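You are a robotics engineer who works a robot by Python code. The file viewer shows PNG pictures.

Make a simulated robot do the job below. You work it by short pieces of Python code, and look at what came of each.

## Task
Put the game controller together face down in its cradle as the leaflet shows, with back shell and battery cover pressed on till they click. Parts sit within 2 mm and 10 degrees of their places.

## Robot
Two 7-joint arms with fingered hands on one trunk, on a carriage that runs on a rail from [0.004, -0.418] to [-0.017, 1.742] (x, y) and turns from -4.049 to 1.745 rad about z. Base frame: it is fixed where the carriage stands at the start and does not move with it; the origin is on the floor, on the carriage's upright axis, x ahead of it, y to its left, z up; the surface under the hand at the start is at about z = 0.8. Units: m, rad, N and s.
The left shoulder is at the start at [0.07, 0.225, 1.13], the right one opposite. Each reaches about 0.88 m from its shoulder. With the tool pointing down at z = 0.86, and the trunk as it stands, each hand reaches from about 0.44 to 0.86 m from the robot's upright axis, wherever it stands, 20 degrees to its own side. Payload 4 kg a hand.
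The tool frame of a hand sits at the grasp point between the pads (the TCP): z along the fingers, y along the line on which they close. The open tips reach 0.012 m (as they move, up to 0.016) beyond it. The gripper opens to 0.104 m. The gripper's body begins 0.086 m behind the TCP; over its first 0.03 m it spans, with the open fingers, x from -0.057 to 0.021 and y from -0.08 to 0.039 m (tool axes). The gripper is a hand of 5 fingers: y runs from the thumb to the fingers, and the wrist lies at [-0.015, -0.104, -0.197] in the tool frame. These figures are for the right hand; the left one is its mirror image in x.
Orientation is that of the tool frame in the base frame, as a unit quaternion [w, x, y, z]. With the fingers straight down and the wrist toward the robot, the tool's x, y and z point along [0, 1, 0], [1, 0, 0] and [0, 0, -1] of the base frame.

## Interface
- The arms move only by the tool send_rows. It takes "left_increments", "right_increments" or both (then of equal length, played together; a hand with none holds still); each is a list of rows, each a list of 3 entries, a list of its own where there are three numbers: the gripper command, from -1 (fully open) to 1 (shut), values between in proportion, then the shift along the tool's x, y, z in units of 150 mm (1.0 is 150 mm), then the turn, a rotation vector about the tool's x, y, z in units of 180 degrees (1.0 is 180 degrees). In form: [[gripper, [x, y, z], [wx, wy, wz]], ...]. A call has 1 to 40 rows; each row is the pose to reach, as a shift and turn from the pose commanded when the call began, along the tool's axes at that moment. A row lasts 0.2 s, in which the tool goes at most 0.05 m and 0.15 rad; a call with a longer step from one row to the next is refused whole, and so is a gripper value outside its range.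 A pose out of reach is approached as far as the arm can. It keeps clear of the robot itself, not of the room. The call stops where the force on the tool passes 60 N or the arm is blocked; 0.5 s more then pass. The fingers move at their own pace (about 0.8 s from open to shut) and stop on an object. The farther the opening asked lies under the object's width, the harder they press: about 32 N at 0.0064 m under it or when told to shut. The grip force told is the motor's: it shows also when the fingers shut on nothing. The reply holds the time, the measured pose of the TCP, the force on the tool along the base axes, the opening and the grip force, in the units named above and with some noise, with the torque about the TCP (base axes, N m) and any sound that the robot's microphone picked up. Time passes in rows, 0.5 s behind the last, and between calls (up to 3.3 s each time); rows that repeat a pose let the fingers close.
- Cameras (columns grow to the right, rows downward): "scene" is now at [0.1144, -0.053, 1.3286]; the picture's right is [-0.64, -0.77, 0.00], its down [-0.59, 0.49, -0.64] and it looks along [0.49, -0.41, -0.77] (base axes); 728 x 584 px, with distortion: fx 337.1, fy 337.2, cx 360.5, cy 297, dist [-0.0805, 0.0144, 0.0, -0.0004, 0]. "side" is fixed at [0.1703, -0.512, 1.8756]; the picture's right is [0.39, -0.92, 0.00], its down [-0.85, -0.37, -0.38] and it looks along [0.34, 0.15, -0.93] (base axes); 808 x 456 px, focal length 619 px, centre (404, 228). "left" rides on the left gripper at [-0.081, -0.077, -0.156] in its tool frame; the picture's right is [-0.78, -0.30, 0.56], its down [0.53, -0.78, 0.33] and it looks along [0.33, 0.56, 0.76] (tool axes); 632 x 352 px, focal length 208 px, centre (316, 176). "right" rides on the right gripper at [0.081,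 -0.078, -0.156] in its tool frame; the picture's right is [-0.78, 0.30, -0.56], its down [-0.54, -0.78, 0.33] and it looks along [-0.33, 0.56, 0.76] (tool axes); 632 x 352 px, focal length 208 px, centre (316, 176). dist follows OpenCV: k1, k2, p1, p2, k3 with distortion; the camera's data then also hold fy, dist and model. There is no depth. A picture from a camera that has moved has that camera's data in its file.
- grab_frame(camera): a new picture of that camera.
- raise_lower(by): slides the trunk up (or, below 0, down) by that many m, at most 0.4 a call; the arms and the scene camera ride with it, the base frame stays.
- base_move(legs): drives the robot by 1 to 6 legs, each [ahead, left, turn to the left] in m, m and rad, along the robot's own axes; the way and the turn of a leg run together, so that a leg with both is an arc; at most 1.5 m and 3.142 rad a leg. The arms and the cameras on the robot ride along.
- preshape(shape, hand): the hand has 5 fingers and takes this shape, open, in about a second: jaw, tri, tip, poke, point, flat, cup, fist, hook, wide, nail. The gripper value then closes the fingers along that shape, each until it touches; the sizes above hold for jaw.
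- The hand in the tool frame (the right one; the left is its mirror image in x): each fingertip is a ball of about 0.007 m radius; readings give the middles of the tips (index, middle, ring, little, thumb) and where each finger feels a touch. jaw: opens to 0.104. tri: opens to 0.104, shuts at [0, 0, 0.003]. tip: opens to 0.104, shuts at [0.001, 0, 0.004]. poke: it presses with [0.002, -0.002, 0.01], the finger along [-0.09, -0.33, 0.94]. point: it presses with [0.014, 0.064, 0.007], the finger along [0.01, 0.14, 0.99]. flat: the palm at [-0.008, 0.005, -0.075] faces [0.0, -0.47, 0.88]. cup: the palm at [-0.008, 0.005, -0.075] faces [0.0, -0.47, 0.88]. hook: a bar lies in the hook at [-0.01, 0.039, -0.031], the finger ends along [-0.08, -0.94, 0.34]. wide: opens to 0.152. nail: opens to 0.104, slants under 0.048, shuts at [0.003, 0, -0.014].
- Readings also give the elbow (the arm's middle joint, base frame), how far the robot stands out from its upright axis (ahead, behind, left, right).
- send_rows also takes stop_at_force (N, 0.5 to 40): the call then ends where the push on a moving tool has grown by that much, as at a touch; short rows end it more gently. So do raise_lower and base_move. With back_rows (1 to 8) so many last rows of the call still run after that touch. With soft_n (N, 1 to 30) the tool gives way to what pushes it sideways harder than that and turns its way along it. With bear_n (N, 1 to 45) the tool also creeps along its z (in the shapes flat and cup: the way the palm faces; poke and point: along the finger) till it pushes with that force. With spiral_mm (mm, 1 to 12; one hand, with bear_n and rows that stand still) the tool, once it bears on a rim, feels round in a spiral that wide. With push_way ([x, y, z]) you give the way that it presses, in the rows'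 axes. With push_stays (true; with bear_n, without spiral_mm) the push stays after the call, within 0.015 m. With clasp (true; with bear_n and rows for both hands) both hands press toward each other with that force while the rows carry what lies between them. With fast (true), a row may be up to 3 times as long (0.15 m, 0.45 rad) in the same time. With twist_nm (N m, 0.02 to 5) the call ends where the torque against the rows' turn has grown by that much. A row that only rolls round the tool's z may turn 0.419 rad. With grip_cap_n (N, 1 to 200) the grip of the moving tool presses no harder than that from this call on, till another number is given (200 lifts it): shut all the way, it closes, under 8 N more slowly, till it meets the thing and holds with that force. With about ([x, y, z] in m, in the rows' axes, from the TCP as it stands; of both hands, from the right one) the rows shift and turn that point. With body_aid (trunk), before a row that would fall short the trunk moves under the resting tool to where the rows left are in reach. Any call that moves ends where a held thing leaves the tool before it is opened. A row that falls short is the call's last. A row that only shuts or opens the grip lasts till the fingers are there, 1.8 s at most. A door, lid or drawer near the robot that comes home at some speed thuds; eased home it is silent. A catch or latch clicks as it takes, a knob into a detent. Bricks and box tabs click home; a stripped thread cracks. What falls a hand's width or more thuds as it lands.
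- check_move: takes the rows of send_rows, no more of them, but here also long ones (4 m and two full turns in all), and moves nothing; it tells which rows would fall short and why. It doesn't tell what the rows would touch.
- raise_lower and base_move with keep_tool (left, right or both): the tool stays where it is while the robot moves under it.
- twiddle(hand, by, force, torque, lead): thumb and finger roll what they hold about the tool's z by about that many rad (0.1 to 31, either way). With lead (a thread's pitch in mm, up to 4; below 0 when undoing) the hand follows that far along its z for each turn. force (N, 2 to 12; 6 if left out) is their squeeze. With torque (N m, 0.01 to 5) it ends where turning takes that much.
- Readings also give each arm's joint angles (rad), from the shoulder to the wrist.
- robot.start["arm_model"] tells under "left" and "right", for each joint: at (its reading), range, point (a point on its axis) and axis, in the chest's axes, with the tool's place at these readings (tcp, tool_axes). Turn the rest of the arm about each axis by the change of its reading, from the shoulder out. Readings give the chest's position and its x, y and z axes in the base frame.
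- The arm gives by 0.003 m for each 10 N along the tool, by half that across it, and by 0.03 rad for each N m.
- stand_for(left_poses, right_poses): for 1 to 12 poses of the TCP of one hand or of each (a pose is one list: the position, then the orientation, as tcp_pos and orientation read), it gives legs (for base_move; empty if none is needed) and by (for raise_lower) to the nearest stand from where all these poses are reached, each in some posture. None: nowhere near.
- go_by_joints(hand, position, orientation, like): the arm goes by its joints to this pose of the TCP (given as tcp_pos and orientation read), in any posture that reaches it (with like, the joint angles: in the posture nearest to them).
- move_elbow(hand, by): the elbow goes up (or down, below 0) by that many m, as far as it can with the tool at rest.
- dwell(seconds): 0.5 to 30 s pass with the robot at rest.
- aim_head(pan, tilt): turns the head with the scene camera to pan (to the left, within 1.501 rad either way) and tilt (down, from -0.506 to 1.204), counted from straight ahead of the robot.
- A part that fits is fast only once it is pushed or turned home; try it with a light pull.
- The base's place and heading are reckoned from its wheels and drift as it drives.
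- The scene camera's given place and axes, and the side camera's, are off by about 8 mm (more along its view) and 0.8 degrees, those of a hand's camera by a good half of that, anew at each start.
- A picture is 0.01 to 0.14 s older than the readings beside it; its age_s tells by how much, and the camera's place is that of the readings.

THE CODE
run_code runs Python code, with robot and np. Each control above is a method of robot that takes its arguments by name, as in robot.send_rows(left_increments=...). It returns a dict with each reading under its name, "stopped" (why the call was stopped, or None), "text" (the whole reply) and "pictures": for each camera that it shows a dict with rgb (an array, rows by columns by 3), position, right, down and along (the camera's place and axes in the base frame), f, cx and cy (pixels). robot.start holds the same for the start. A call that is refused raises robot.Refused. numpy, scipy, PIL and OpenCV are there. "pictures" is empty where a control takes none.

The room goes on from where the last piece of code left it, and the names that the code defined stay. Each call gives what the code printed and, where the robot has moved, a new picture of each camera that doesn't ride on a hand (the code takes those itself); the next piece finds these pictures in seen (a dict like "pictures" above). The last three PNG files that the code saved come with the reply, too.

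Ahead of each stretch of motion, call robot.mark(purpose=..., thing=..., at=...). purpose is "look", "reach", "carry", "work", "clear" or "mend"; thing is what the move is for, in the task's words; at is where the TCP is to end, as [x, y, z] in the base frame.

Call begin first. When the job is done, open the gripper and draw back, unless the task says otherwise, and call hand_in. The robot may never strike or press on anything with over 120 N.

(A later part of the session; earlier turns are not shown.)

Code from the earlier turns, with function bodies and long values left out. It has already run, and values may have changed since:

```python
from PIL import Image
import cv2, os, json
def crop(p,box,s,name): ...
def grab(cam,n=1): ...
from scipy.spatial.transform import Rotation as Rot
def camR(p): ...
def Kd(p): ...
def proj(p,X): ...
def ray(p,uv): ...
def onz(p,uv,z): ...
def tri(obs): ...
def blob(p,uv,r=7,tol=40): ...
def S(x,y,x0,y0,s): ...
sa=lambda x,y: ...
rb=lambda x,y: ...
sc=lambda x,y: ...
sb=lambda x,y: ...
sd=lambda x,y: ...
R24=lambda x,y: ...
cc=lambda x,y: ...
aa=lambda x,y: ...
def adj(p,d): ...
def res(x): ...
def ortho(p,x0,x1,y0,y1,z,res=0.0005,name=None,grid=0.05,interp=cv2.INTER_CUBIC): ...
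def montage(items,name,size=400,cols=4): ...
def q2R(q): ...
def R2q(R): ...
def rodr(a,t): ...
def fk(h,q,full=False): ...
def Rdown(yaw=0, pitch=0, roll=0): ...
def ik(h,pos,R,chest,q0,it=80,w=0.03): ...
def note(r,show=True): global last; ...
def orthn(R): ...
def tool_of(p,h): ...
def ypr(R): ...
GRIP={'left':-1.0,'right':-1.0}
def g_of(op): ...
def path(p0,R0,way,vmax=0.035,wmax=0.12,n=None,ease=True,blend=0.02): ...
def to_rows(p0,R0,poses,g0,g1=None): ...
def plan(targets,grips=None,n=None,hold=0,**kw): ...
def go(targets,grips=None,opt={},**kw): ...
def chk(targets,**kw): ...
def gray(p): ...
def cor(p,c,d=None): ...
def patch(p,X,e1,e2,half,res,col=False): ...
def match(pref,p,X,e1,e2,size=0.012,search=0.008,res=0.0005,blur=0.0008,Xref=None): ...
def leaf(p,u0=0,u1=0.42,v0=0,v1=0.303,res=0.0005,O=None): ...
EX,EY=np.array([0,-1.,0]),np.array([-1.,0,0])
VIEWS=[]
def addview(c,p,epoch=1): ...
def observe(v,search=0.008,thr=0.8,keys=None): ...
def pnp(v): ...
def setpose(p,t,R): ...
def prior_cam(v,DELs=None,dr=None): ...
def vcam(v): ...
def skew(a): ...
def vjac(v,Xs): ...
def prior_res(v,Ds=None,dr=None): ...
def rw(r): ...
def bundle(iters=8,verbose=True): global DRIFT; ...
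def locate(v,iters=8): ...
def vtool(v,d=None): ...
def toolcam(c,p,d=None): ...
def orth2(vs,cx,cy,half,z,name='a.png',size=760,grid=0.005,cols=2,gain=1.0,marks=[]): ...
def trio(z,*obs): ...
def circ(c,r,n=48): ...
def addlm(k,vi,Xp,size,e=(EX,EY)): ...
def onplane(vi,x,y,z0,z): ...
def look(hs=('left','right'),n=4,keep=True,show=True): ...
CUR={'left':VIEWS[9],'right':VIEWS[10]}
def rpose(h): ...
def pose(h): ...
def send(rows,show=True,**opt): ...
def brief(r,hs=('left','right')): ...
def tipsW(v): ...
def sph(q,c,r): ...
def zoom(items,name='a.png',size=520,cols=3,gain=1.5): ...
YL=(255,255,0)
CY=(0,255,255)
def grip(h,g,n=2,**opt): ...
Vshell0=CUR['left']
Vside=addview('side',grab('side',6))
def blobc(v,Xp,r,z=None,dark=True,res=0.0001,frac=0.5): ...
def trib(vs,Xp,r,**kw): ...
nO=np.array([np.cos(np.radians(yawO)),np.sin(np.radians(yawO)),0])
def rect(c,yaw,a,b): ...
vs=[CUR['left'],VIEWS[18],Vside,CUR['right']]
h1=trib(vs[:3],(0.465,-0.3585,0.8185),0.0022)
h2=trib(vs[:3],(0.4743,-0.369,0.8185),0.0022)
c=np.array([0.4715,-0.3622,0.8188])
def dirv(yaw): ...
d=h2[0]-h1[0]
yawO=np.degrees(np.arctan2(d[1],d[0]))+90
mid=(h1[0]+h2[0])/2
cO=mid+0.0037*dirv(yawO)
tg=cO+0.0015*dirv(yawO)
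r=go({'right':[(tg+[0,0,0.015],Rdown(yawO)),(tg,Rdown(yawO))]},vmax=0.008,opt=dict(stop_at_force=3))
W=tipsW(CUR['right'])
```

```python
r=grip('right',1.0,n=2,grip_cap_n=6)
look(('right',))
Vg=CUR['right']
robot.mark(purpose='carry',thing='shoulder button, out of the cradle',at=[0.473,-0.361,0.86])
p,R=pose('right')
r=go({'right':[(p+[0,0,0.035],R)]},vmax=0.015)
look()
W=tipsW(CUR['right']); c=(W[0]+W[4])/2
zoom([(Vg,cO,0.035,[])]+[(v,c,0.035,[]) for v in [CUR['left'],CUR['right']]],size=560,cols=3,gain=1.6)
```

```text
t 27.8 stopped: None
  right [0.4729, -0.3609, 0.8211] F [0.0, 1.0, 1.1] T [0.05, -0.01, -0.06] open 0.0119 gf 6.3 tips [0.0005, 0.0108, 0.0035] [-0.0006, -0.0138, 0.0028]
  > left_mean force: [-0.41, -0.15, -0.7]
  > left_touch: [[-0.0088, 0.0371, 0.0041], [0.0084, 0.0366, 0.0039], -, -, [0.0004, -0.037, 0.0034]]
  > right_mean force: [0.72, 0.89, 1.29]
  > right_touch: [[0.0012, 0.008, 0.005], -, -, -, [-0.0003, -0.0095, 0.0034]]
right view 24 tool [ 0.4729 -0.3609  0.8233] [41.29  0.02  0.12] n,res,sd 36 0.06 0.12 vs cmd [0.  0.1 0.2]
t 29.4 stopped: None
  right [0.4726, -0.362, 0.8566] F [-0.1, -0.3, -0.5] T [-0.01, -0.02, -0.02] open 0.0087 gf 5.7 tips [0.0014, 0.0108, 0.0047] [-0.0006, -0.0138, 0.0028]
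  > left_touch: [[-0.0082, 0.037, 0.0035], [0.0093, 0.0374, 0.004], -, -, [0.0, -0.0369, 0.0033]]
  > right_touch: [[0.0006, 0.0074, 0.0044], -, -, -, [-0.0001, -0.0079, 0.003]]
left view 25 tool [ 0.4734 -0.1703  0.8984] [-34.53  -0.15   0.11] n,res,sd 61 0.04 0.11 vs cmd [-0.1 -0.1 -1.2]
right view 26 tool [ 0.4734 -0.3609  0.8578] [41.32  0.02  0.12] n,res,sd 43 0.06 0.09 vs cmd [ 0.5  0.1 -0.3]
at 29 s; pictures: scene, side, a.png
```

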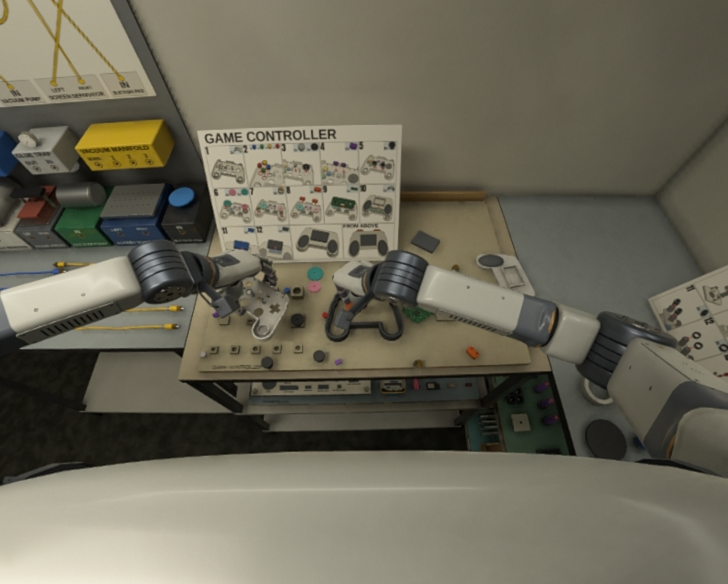

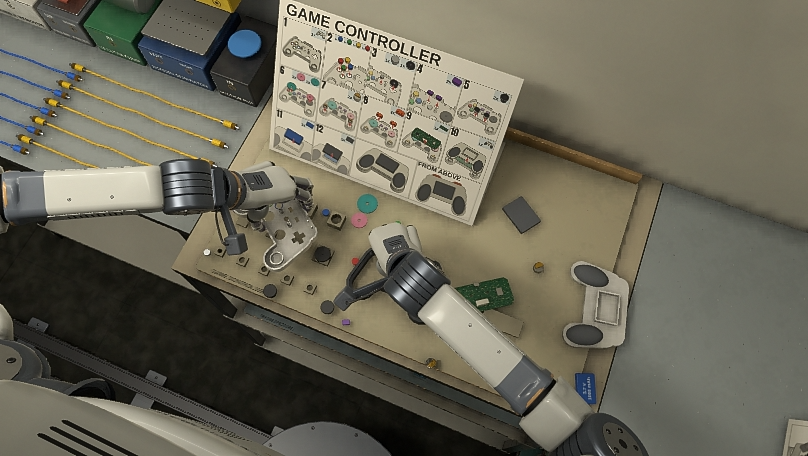

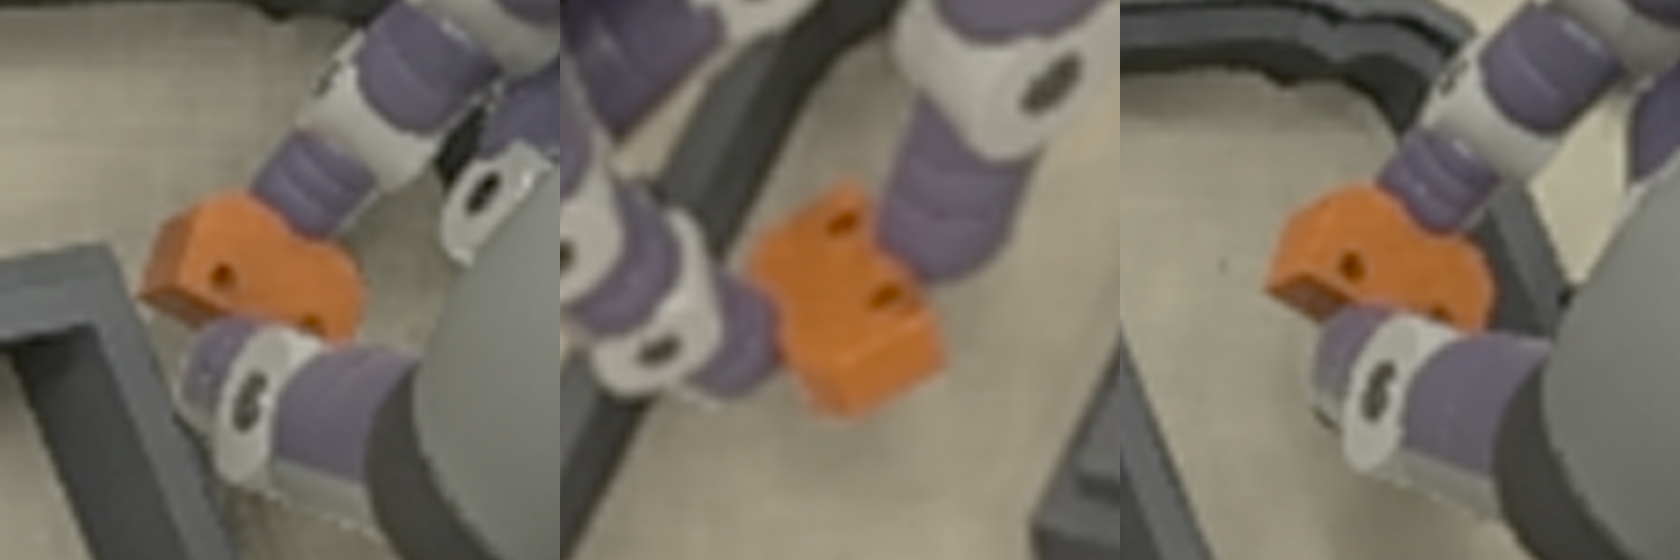

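```python
vs=[CUR['left'],CUR['right']]
a=trib(vs,(0.4655,-0.357,0.856),0.0022); print(a, blobc(CUR['left'],(0.474,-0.369,a[0][2]),0.0022))
def plan2(spec,grips=None):
    """spec: hand -> (way, rows to wait first, path kwargs)"""
    grips=grips or {}; ps={}; st={h:pose(h) for h in spec}
    for h,(way,wait,kw) in spec.items(): ps[h]=[st[h]]*wait+path(*st[h],way,**kw)
    n=max(len(p) for p in ps.values())
    return {h+'_increments':to_rows(*st[h],ps[h]+[ps[h][-1]]*(n-len(ps[h])),GRIP[h],grips.get(h)) for h in spec}
Pshell0=vtool(Vshell0); print(Pshell0[0],ypr(Pshell0[1]))
shT=Pshell0[0]+[-0.0007,-0.0004,0]
robot.mark(purpose='carry',thing='shoulder button to the mat, front shell back to its cradle',at=[0.415,-0.555,0.834])
r=send(plan2({'right':([((0.465,-0.40,0.875),Rdown(45)),((0.42,-0.545,0.87),Rdown(60)),((0.415,-0.555,0.834),Rdown(60))],0,dict(vmax=0.03)),
              'left':([(shT+[0,0.03,0.045],Rdown(-4)),(shT+[0,0,0.014],Pshell0[1])],3,dict(vmax=0.03))}))
look()
montage([(CUR['left']['p'],(330,220),110),(CUR['right']['p'],(290,130),130)],'a.png',size=800,cols=2);
```

```text
(array([ 0.4644, -0.3577,  0.8562]), [array([-0.1, -0. ]), array([-0.1,  0. ])]) [ 0.4741 -0.368   0.8562]
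[ 0.4827 -0.3847  0.8415] [ 0.5584 -0.2359 -0.0184]
t 32.4 stopped: None
  right [0.4163, -0.5559, 0.8339] F [0.1, 0.5, 0.7] T [0.0, 0.0, 0.03] open 0.0087 gf 5.7 tips [0.0014, 0.0108, 0.0047] [-0.0006, -0.0138, 0.0028]
  left [0.4823, -0.3845, 0.8569] F [-0.3, 0.4, -1.0] T [0.01, -0.04, -0.03] open 0.0699 gf 7.9 tips [-0.0086, 0.0421, 0.0038] [0.0006, -0.0429, 0.0026]
  > left_touch: [[-0.0094, 0.0379, 0.0035], [0.0087, 0.0369, 0.004], -, -, [0.0, -0.0378, 0.0036]]
  > right_touch: [[0.0014, 0.0065, 0.0043], -, -, -, [-0.0002, -0.0083, 0.0033]]
left view 27 tool [ 0.4832 -0.3856  0.8552] [ 0.48 -0.12  0.21] n,res,sd 67 0.02 0.06 vs cmd [ 1.7 -0.4 -1.6]
right view 28 tool [ 0.4159 -0.5555  0.8353] [59.98  0.24  0.01] n,res,sd 33 0.03 0.38 vs cmd [ 1.5 -0.5  1.1]
at 32 s; pictures: scene, side, a.png
```

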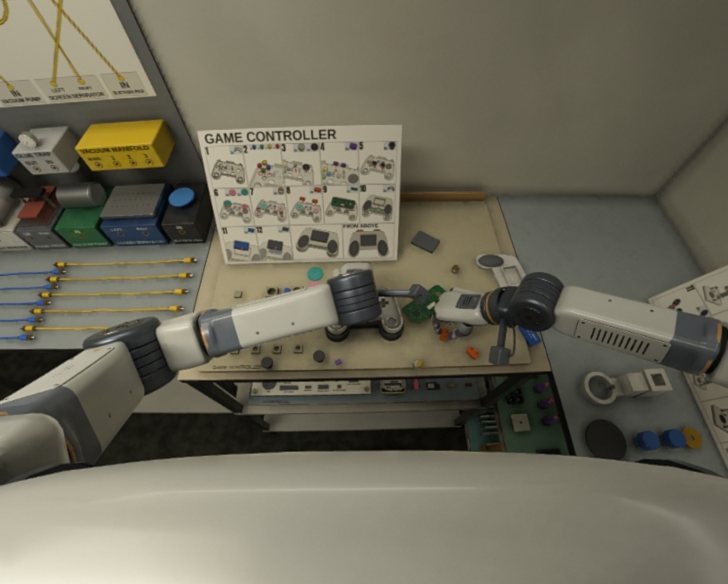

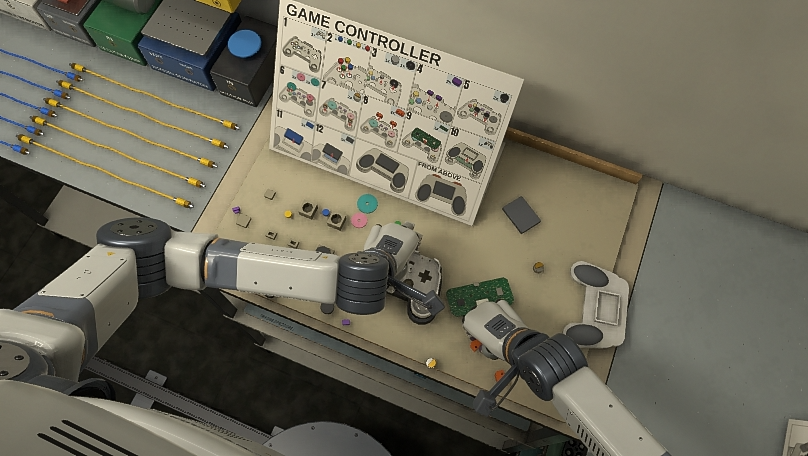

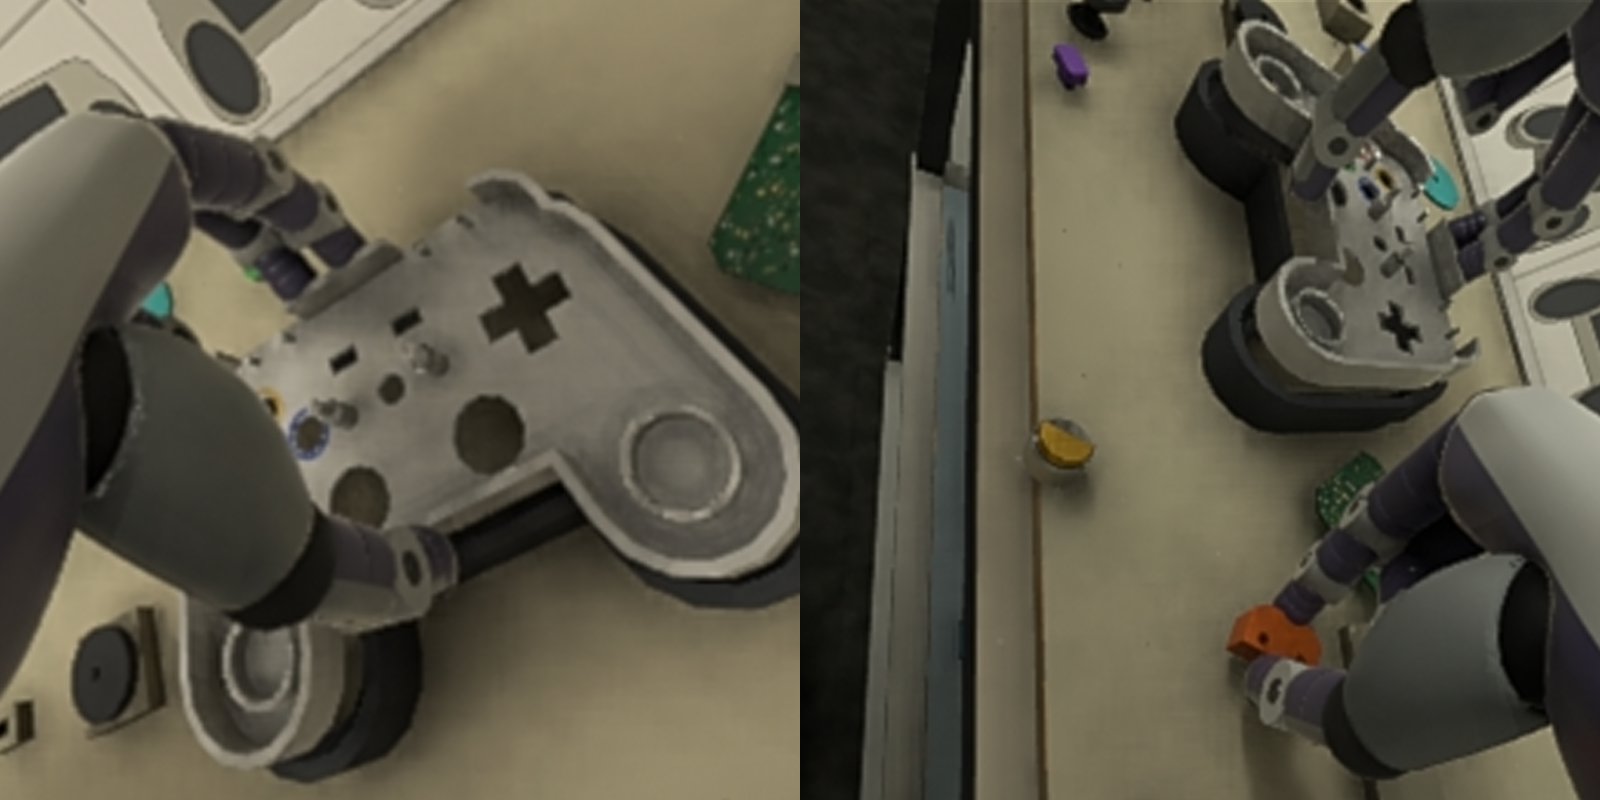

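```python
robot.mark(purpose='carry',thing='front shell into its cradle, shoulder button onto the mat',at=shT.tolist())
r=go({'left':[(shT+[0,0,0.007],Pshell0[1]),(shT+[0,0,-0.0003],Pshell0[1])],'right':[((0.4155,-0.5555,0.8233),Rdown(60))]},n=4,opt=dict(stop_at_force=4))
look()
montage([(CUR['left']['p'],(330,220),110),(CUR['right']['p'],(290,130),130)],'a.png',size=800,cols=2);
```

```text
t 33.7 stopped: None
  left [0.4817, -0.3853, 0.842] F [0.1, 0.8, 0.3] T [0.02, -0.02, -0.02] open 0.07 gf 8.1 tips [-0.0086, 0.0421, 0.0038] [0.0006, -0.0429, 0.0026]
  right [0.415, -0.5558, 0.8228] F [0.3, 0.6, 2.7] T [0.06, 0.0, 0.01] open 0.0088 gf 5.7 tips [0.0014, 0.0108, 0.0047] [-0.0006, -0.0138, 0.0028]
  > left_touch: [[-0.0093, 0.0371, 0.004], [0.0091, 0.0367, 0.006], -, -, [0.0001, -0.037, 0.0045]]
  > right_touch: [[0.0012, 0.0091, 0.0067], -, -, -, [-0.0002, -0.008, 0.0029]]
left view 29 tool [ 0.482  -0.3846  0.842 ] [ 0.46 -0.26 -0.35] n,res,sd 61 0.03 0.07 vs cmd [ 1.7  0.1 -0.8]
right view 30 tool [ 0.4149 -0.5557  0.8241] [59.98  0.16  0.04] n,res,sd 32 0.03 0.37 vs cmd [ 0.9 -0.8  1.8]
at 34 s; pictures: scene, side, a.png
```

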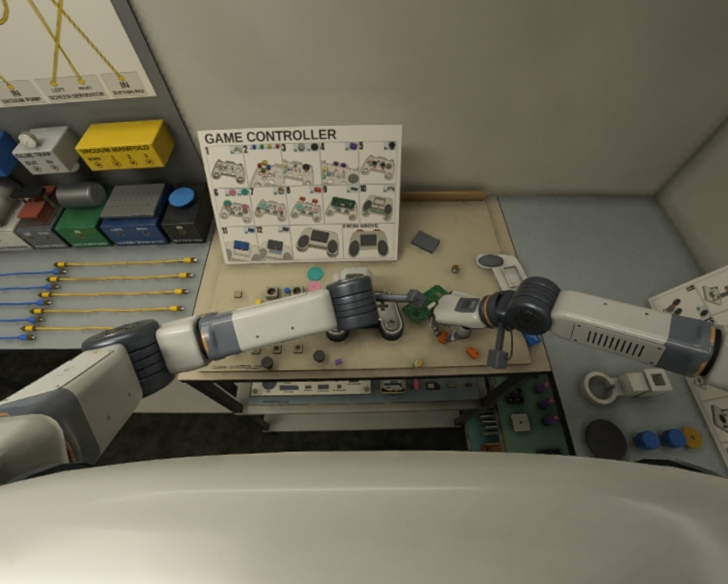

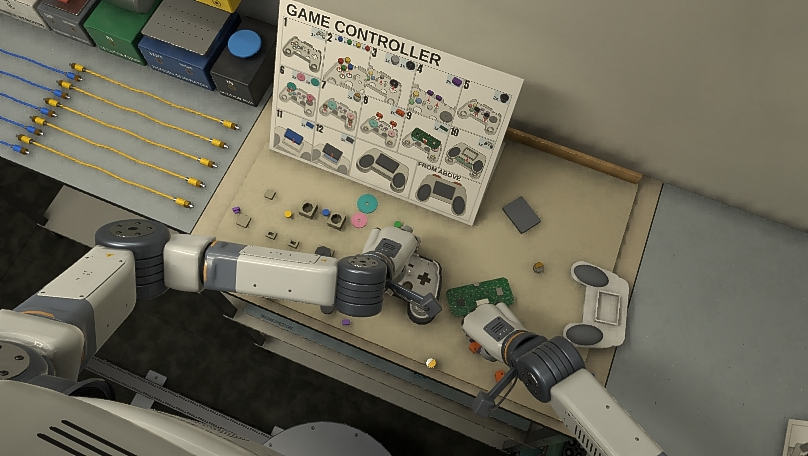

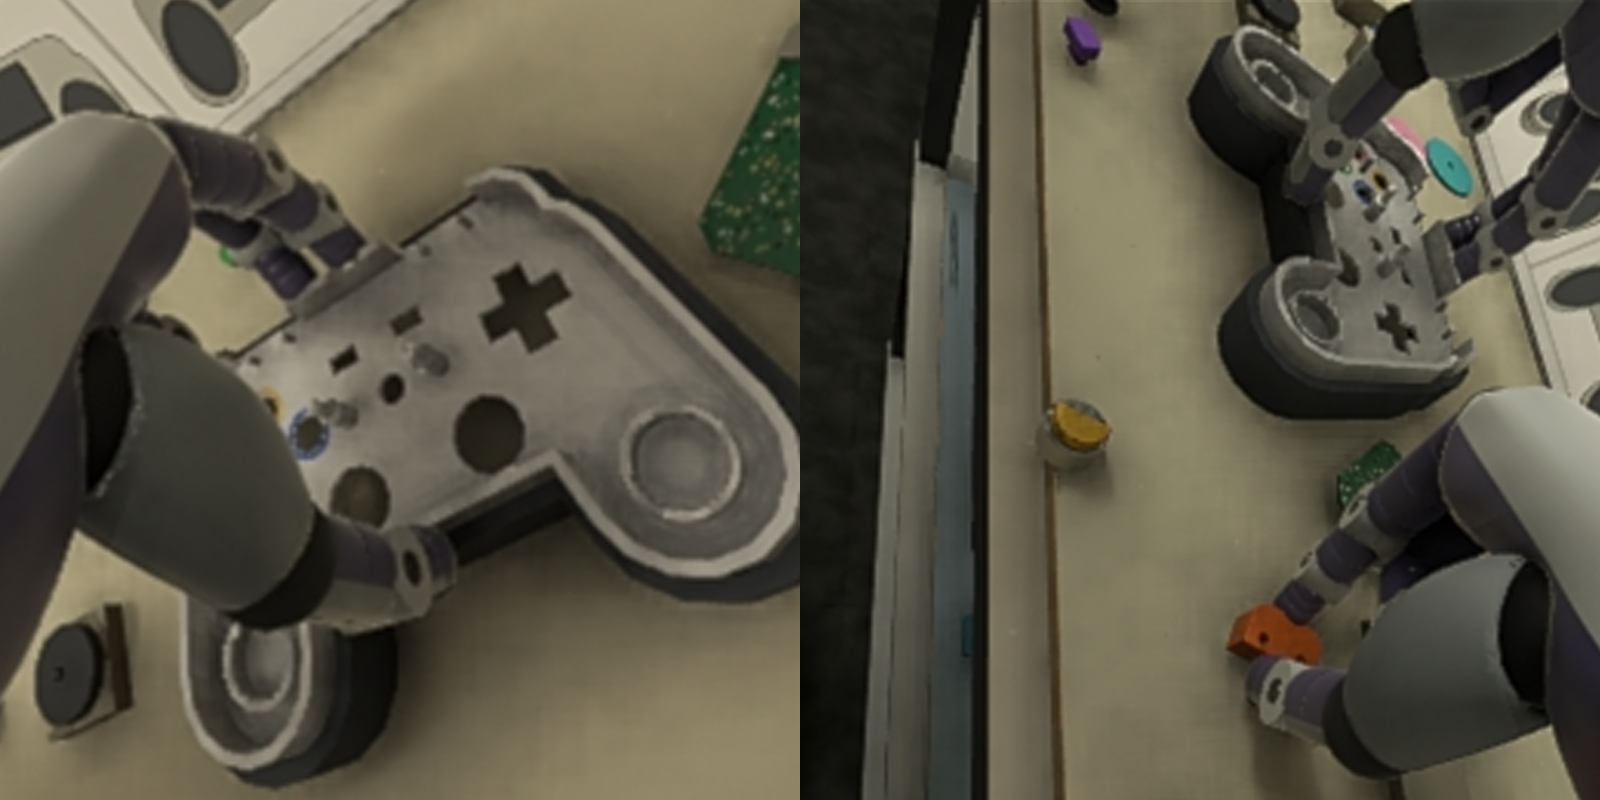

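```python
robot.mark(purpose='clear',thing='front shell and shoulder button',at=[0.482,-0.36,0.89])
r=send({'left_increments':[[g_of(0.088),[0,0,0],[0,0,0]]]*2,'right_increments':[[g_of(0.026),[0,0,0],[0,0,0]]]*2})
pl,Rl=pose('left'); pr,Rr=pose('right')
r=go({'left':[(pl+[0,0,0.025],Rl),((0.485,-0.33,0.89),Rl)],'right':[(pr+[0,0,0.025],Rr),((0.485,-0.555,0.865),Rdown(75))]},vmax=0.025)
r=note(robot.preshape(shape='tip',hand='left'),False); GRIP['left']=-1; print(r['left_fingertips'])
look()
crop(CUR['left']['p'],(0,0,632,352),2.4,'a.png');crop(CUR['right']['p'],(0,0,632,352),2.4,'b.png');
```

```text
t 35.3 stopped: None
  left [0.4817, -0.3851, 0.8416] F [0.1, 0.0, 0.6] T [0.05, 0.0, 0.0] open 0.0878 gf 0.0 tips [-0.0087, 0.0512, 0.0041] [-0.0006, -0.0519, 0.0035]
  right [0.4149, -0.5566, 0.8216] F [0.4, 0.9, -0.3] T [0.0, 0.02, -0.01] open 0.0279 gf 0.0 tips [0.0014, 0.0179, 0.0029] [0.0004, -0.0137, 0.0022]
  > left_mean force: [0.0, -0.06, 0.25]
  > right_mean force: [-0.33, -0.32, 1.29]
t 37.1 stopped: None
  left [0.4816, -0.3303, 0.8903] F [0.3, -0.4, 0.7] T [-0.01, 0.0, 0.01] open 0.0878 gf 0.0 tips [-0.0087, 0.0512, 0.0041] [-0.0006, -0.0519, 0.0035]
  right [0.4831, -0.5538, 0.8636] F [-0.5, 0.8, -1.0] T [-0.02, 0.03, 0.01] open 0.0258 gf 0.1 tips [-0.0001, 0.0202, 0.0039] [-0.0004, -0.0213, 0.0028]
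[[-0.0008, 0.0583, 0.0013], [0.0092, -0.0043, -0.0454], [0.0253, -0.0067, -0.0554], [0.0374, -0.0077, -0.0629], [0.0008, -0.0589, 0.0021]]
left view 31 tool [ 0.4843 -0.3309  0.8898] [ 0.47 -0.19 -0.32] n,res,sd 65 0.03 0.06 vs cmd [ 1.1 -0.4 -1.5]
right view 32 tool [ 0.4833 -0.5546  0.8647] [75.22 -0.17  0.12] n,res,sd 68 0.05 0.12 vs cmd [-0.5 -0.5  0.2]
at 38 s; pictures: scene, side, a.png, b.png
```

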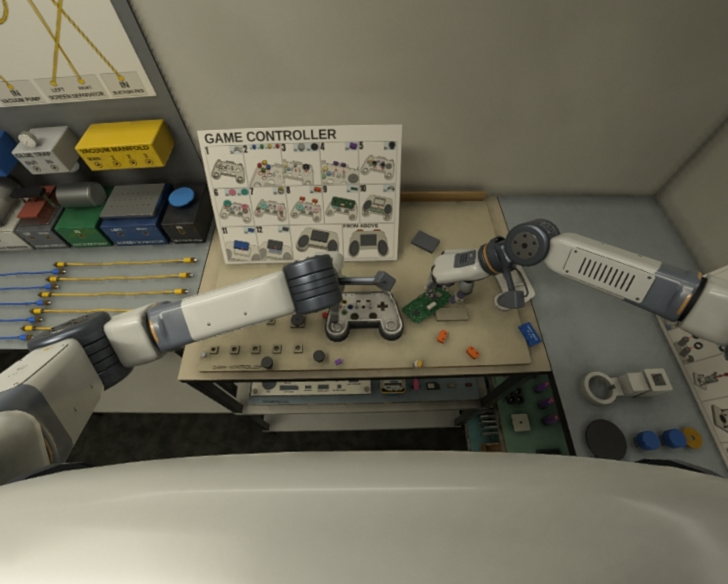

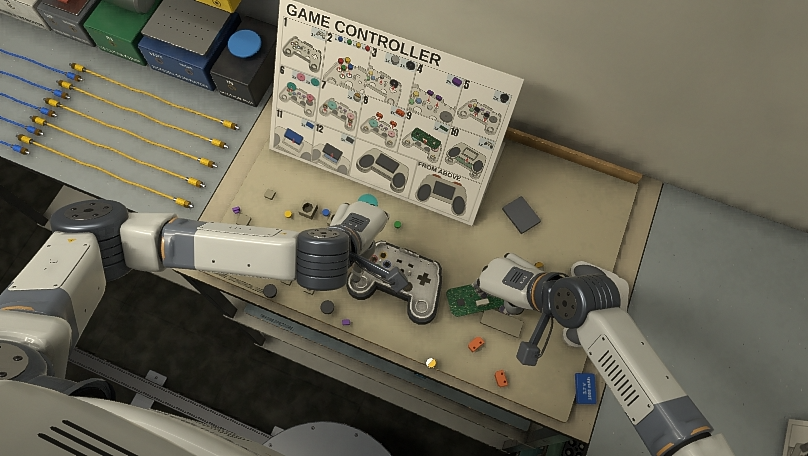

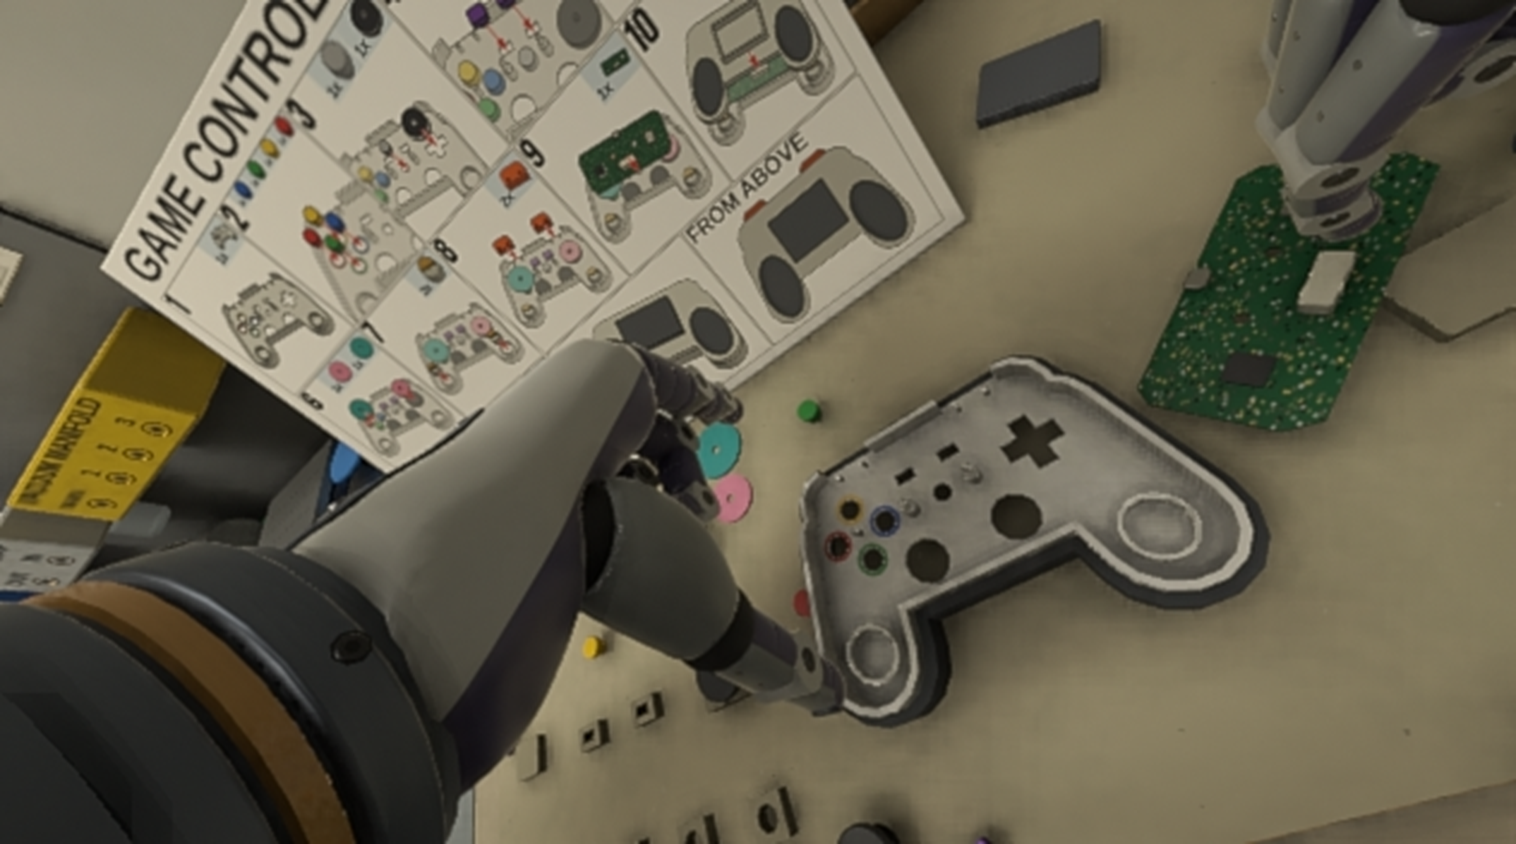

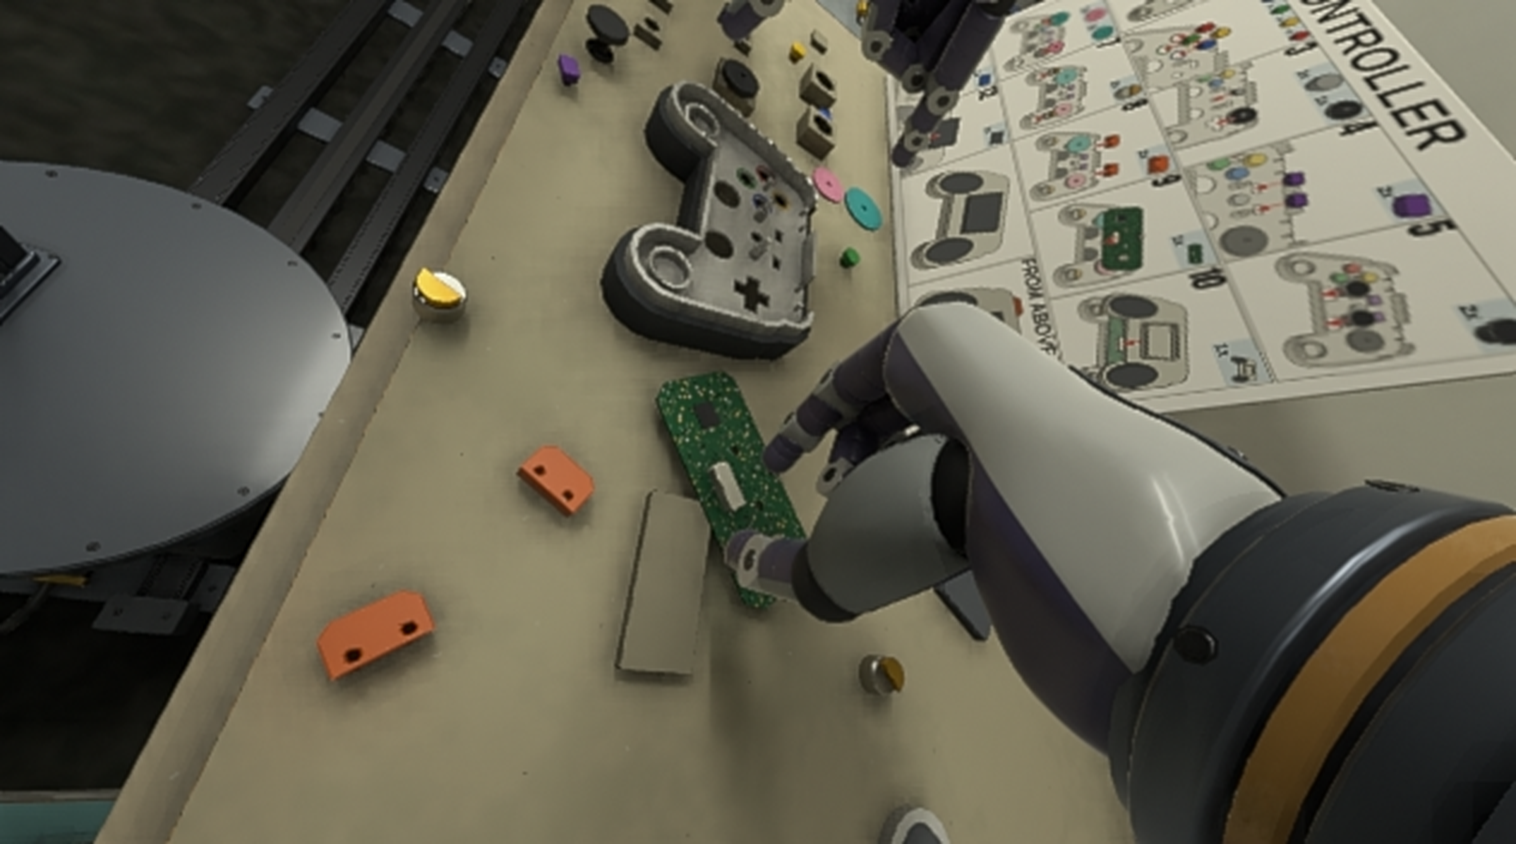

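```python
SS=6
def cyl(c,r,z0,z1,R=np.eye(3),n=32):
    a=np.linspace(0,2*np.pi,n,endpoint=False); P=np.c_[r*np.cos(a),r*np.sin(a),0*a]
    return np.vstack([P+[0,0,z0],P+[0,0,z1]])@R.T+c
def disc(c,r,z=0,R=np.eye(3),n=32): return cyl(c,r,z,z,R,n)[:n]
def prism(c,poly,z0,z1,R=np.eye(3)):
    P=np.c_[poly,np.zeros(len(poly))]; return np.vstack([P+[0,0,z0],P+[0,0,z1]])@R.T+c
def flat(c,poly,z,R=np.eye(3)): return prism(c,poly,z,z,R)[:len(poly)]
def box2(a,b): return np.array([[a,b],[a,-b],[-a,-b],[-a,b]])/2
def Rz(d): return Rot.from_euler('z',d,degrees=True).as_matrix()
def raster(q,pts,win,hull=True):
    u0,v0,w,h=win; uv=(proj(q,pts)-[u0,v0]+.5)*SS-.5; m=np.zeros((h*SS,w*SS),np.uint8)
    P=np.round(uv*64).astype(np.int32)
    if hull: P=cv2.convexHull(P)
    cv2.fillPoly(m,[P],255,cv2.LINE_AA,6); return m.astype(np.float32)/255
def cover(q,layers,win,psf):
    u0,v0,w,h=win; left=np.ones((h*SS,w*SS),np.float32); out=[]
    for L in layers[::-1]:
        m=None
        for pts in (L if isinstance(L,list) else [L]):
            a=raster(q,pts[0],win,False) if isinstance(pts,tuple) else raster(q,pts,win); m=a if m is None else m*a
        out.append(m*left); left=left*(1-m)
    out.append(left)
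    return np.stack([cv2.GaussianBlur(cv2.resize(o,(w,h),interpolation=cv2.INTER_AREA),(0,0),psf,borderType=cv2.BORDER_REPLICATE) for o in out[::-1]],-1)
PSF={'left':0.55,'right':0.55,'side':0.4,'scene':0.7}
def fingermask(q,vo,win,grow=0.0012):
    p,R=vtool(vo); m=np.zeros((win[3]*SS,win[2]*SS),np.float32)
    for j,r,sg in [(0,0.0063,1),(4,0.0077,-1)]:
        t=vo['tips'][j]; d=np.array([0,sg*0.5,-0.86]) if vo['shape']!='nail' else np.array([0,sg*0.85,-0.5])
        P=np.vstack([sph(q,R@(t+d*s)+p,rr+grow) for s,rr in [(0,r),(0.018,r+0.003),(0.03,r+0.003)]]); m=np.maximum(m,raster(q,P,win))
    return cv2.resize(m,(win[2],win[3]),interpolation=cv2.INTER_AREA)<0.05
def fit(vs,model,x0,steps,prior=None,margin=2.5,fing=None,iters=8,show=None,roi=None,verbose=True,ret=False):
    x=np.array(x0,float); steps=np.array(steps,float); free=np.nonzero(steps)[0]; dat=[]
    for v in vs:
        q=vcam(v); pts=np.vstack([(p_[0] if isinstance(p_,tuple) else p_) for L in model(x) for p_ in (L if isinstance(L,list) else [L])]) if roi is None else roi(x)
        uv=proj(q,pts); H,W=q['rgb'].shape[:2]
        u0,v0=np.maximum(np.floor(uv.min(0)-margin-3).astype(int),0); u1,v1=np.minimum(np.ceil(uv.max(0)+margin+3).astype(int),[W-1,H-1])
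        win=(u0,v0,u1-u0+1,v1-v0+1); I=q['f32'][v0:v1+1,u0:u1+1].reshape(-1,3); dat.append([v,q,win,I,None])
    for it in range(iters):
        Js=[];rs=[];out=[]
        for d_ in dat:
            v,q,win,I,wt=d_; ps=PSF[v['c']]
            pts=np.vstack([(p_[0] if isinstance(p_,tuple) else p_) for L in model(x) for p_ in (L if isinstance(L,list) else [L])]) if roi is None else roi(x)
            m=cv2.resize(raster(q,pts,win),win[2:],interpolation=cv2.INTER_AREA)>0.01
            m=cv2.distanceTransform((~m).astype(np.uint8),cv2.DIST_L2,3)<=margin
            for vo in (fing or []): m&=fingermask(q,vo,win)
            m=m.ravel().astype(float); gy,gx=np.mgrid[-1:1:win[3]*1j,-1:1:win[2]*1j]; gx=gx.reshape(-1,1); gy=gy.reshape(-1,1)
            def basis(xx): C=cover(q,model(xx),win,ps).reshape(len(I),-1); return np.c_[C,C*gx,C*gy]
            Bm=basis(x); nl=Bm.shape[1]//3; w=m.copy(); reg=np.diag(np.r_[[1e-3]*nl,[0.15]*(2*nl)])
            for k in range(3):
                col=np.linalg.solve(Bm.T@(Bm*w[:,None])+reg,Bm.T@(I*w[:,None])); r_=Bm@col-I; w=m/(1+(np.linalg.norm(r_,axis=1)/(25 if it<3 else 14))**2)
            sw=np.sqrt(w)[:,None]; J=[]
            for j in free:
                e=np.zeros(len(x)); e[j]=steps[j]; dI=(basis(x+e)-basis(x-e))@col/2
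                dI-=Bm@np.linalg.solve(Bm.T@(Bm*w[:,None])+reg,Bm.T@(dI*w[:,None])); J.append((dI*sw).ravel())
            Js.append(np.array(J).T); rs.append((r_*sw).ravel()); out.append((I.reshape(win[3],win[2],3),(Bm@col).reshape(win[3],win[2],3),m.reshape(win[3],win[2]),np.sqrt((w*(r_**2).mean(1)).sum()/max(w.sum(),1e-6))))
        J=np.vstack(Js)/12; r_=np.concatenate(rs)/12; Hs=J.T@J+1e-3*np.eye(len(free)); g=J.T@r_
        if prior is not None:
            pw=(steps[free]/np.array(prior,float)[free])**2; Hs+=np.diag(pw); g+=pw*(x-np.array(x0))[free]/steps[free]
        d=-np.linalg.solve(Hs,g); d*=min(1,6/np.abs(d).max()); x[free]+=d*steps[free]
        if np.abs(d).max()<0.05 and it>3: break
    sd_=np.zeros(len(x)); sd_[free]=np.sqrt(np.diag(np.linalg.inv(Hs)))*steps[free]
    if verbose: print('fit',np.round(x,5).tolist(),'sd',(sd_*1000).round(2).tolist(),'rms',[round(o[3],1) for o in out])
    if show is not None:
        for I,M,m,e in out:
            s=260/max(I.shape[:2]); a=np.zeros((520,260,3),np.uint8)
            for k,im in enumerate([I,M*(0.6+0.4*m[...,None])]):
                im=cv2.resize(np.clip(255*(np.clip(im,0,255)/255)**0.7,0,255).astype(np.uint8),None,fx=s,fy=s,interpolation=cv2.INTER_CUBIC)[:260,:260]; a[260*k:260*k+im.shape[0],:im.shape[1]]=im
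            show.append(a)
    return x
def sheet(show,name='a.png',cols=6):
    show=list(show)
    while len(show)%cols: show.append(np.zeros_like(show[0]))
    Image.fromarray(np.vstack([np.hstack(show[i:i+cols]) for i in range(0,len(show),cols)])).save(name)
def m_button(x):
    c=x[:3]; rf,tf,rs,H=x[3:7]; R=Rot.from_rotvec([x[7],x[8],0]).as_matrix() if len(x)>7 else np.eye(3)
    return [cyl(c,rs,-H,-tf,R),cyl(c,rf,-tf,0,R),disc(c,rf,0,R)]
bundle(verbose=True)
sh=[]
xg=fit([VIEWS[i] for i in (9,10,17,31,32,19)],m_button,[0.5645,-0.3425,0.8205,0.0062,0.003,0.0045,0.0105],[2e-4]*7,show=sh,iters=12)
def m_hole(x):
    c=x[:3]; rr,rh,th=x[3:6]
    return [disc(c,rr),disc(c,rh),[disc(c,rh),disc(c,rh,-th)]]
for k,c in {'Y':(0.4965,-0.343),'G':(0.4705,-0.3436),'B':(0.4835,-0.3565)}.items():
    fit([VIEWS[i] for i in (31,32)],m_hole,[*c,0.829,0.0066,0.005,0.002],[2e-4]*6,show=sh,margin=1.5,iters=12)
sheet(sh)
```

```text
side [ 4.2  2.3 -0.6 -2.4  7.7  0.3] +- [1.2 1.3 1.7 1.4 1.4 1.5]
scene [-1.8  0.3  8.   7.2 -2.1  5.2] +- [1.  1.2 1.5 1.4 1.5 1.5]
left [-1.4 -2.3 -5.6 10.5 -3.3 -0.5] +- [0.9 0.7 1.2 1.  1.  1. ]
right [ -2.5   5.6  -1.   -2.7 -11.1   0.3] +- [1.  0.7 1.2 1.  0.9 1. ]
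views [('r21', 46, 0.04), ('l22', 62, 0.03), ('r23', 36, 0.03), ('r24', 36, 0.04), ('l25', 61, 0.03), ('r26', 43, 0.04), ('l27', 67, 0.02), ('r28', 33, 0.02), ('l29', 61, 0.03), ('r30', 32, 0.02), ('l31', 65, 0.03), ('r32', 68, 0.04)]
prior rms [0.55 0.52 0.49 0.9  0.9  0.74]
fit [0.56501, -0.3442, 0.82112, 0.00599, 0.00436, 0.00451, 0.00963] sd [0.05, 0.04, 0.08, 0.04, 0.19, 0.07, 0.13] rms [np.float64(7.6), np.float64(4.9), np.float64(3.6), np.float64(4.7), np.float64(4.4), np.float64(6.2)]
fit [0.49636, -0.34567, 0.82906, 0.00743, 0.00479, 0.00242] sd [0.13, 0.1, 0.2, 0.18, 0.07, 0.37] rms [np.float64(3.4), np.float64(4.7)]
fit [0.4707, -0.34565, 0.82865, 0.00729, 0.00469, 0.00155] sd [0.09, 0.11, 0.21, 0.06, 0.09, 0.35] rms [np.float64(3.3), np.float64(4.6)]
fit [0.48391, -0.35852, 0.82842, 0.00729, 0.00479, 0.00132] sd [0.1, 0.09, 0.2, 0.07, 0.09, 0.34] rms [np.float64(5.0), np.float64(7.4)]
at 38 s; pictures: a.png
```

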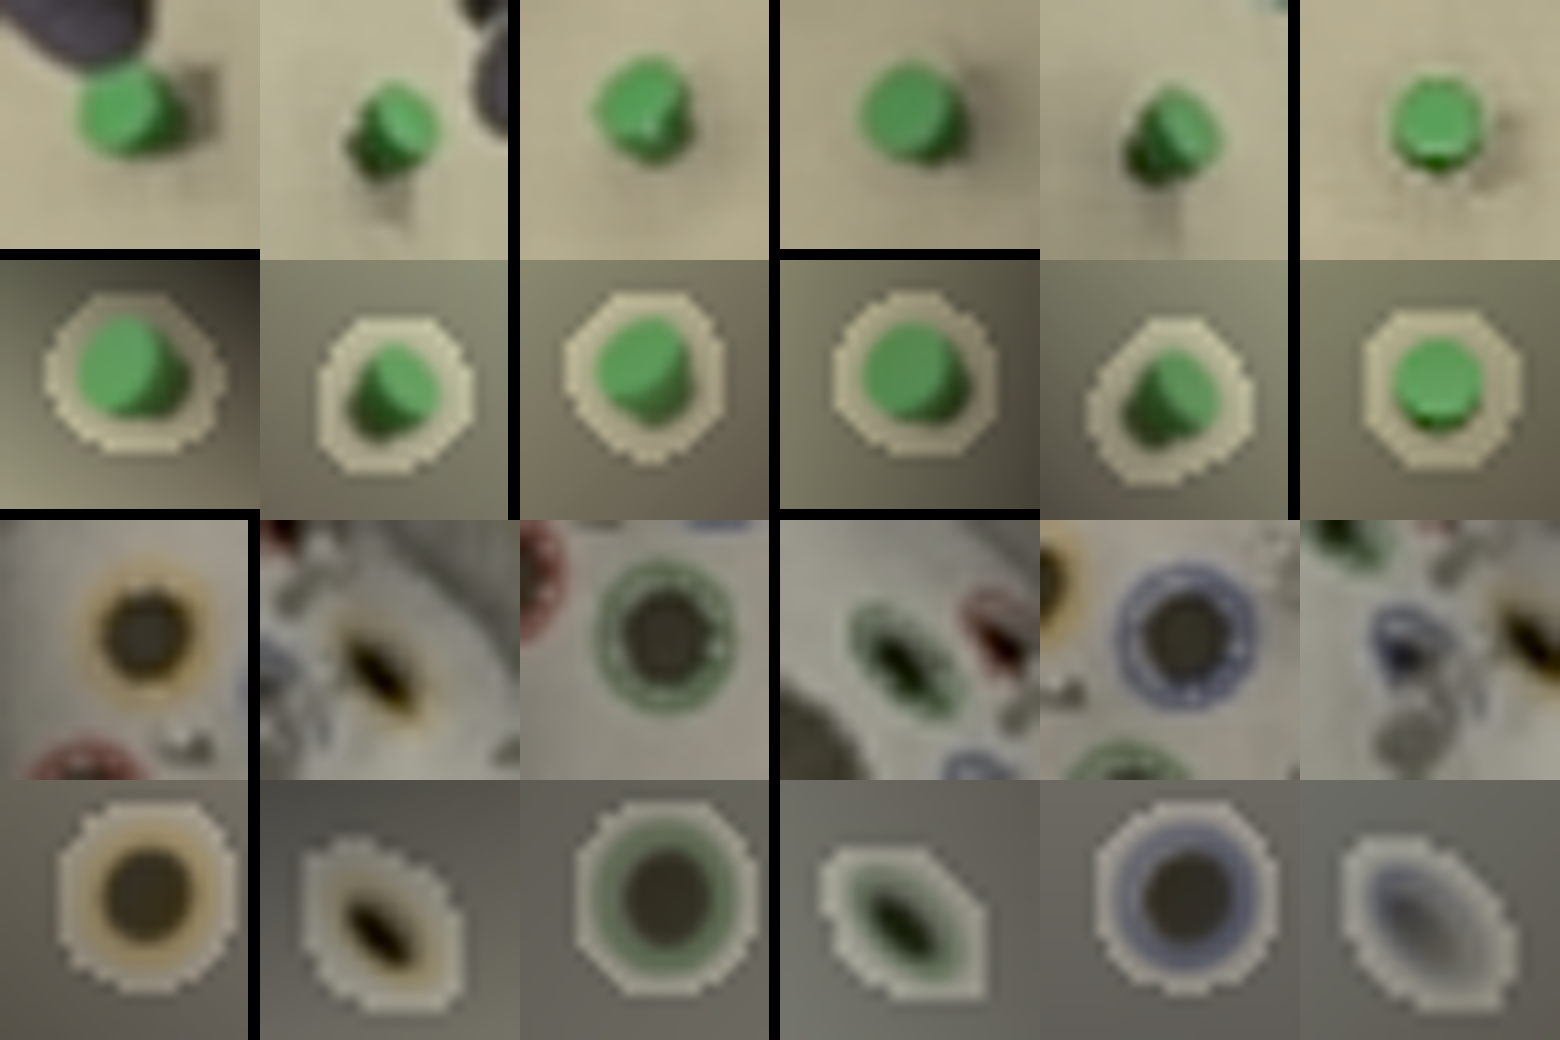

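```python
sh=[]
BT=[0.006,0.004,0.0045,0.0108]
xy=fit([VIEWS[i] for i in (31,32,7,0)],m_button,[0.5035,-0.148,0.821]+BT,[2e-4]*3+[0]*4,show=sh,iters=12)
robot.mark(purpose='reach',thing='yellow button',at=[xy[0],xy[1],0.84])
r=go({'left':[((xy[0],xy[1]-0.02,0.865),Rdown(0)),((xy[0],xy[1],0.84),Rdown(0))]},grips={'left':g_of(0.021)},vmax=0.035)
look(('left',))
xy=fit([VIEWS[i] for i in (31,32,7)]+[CUR['left']],m_button,xy,[2e-4]*7,show=sh,iters=12,fing=[CUR['left']])
sheet(sh,'b.png',cols=4)
W=tipsW(CUR['left']); print(W[0],W[4])
zoom([(CUR['left'],xy[:3]+[0,0,0.01],0.04,[(sph(vcam(CUR['left']),W[0],0.0063),YL),(sph(vcam(CUR['left']),W[4],0.0077),YL)]),(CUR['left'],(0.474,-0.055,0.815),0.025,[])],size=700,cols=2)
```

```text
fit [0.50423, -0.14917, 0.82118, 0.006, 0.004, 0.0045, 0.0108] sd [0.06, 0.1, 0.11, 0.0, 0.0, 0.0, 0.0] rms [np.float64(6.7), np.float64(5.3), np.float64(5.9), np.float64(7.6)]
t 40.1 stopped: None
  left [0.503, -0.1481, 0.8401] F [-0.9, 0.7, -0.3] T [-0.01, 0.0, 0.01] open 0.0191 gf 0.0 tips [0.0005, 0.0179, 0.0039] [-0.0002, -0.018, 0.0031]
left view 33 tool [ 0.5042 -0.1483  0.8392] [ 0.33 -0.25  0.2 ] n,res,sd 23 0.07 0.12 vs cmd [ 0.9  0.3 -2.4]
fit [0.50387, -0.15028, 0.82175, 0.00589, 0.00397, 0.0043, 0.01022] sd [0.05, 0.1, 0.12, 0.05, 0.23, 0.08, 0.15] rms [np.float64(6.7), np.float64(4.9), np.float64(5.5), np.float64(4.2)]
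[ 0.5221 -0.1477  0.8354] [ 0.4862 -0.1486  0.836 ]
at 40 s; pictures: scene, side, b.png, a.png
```

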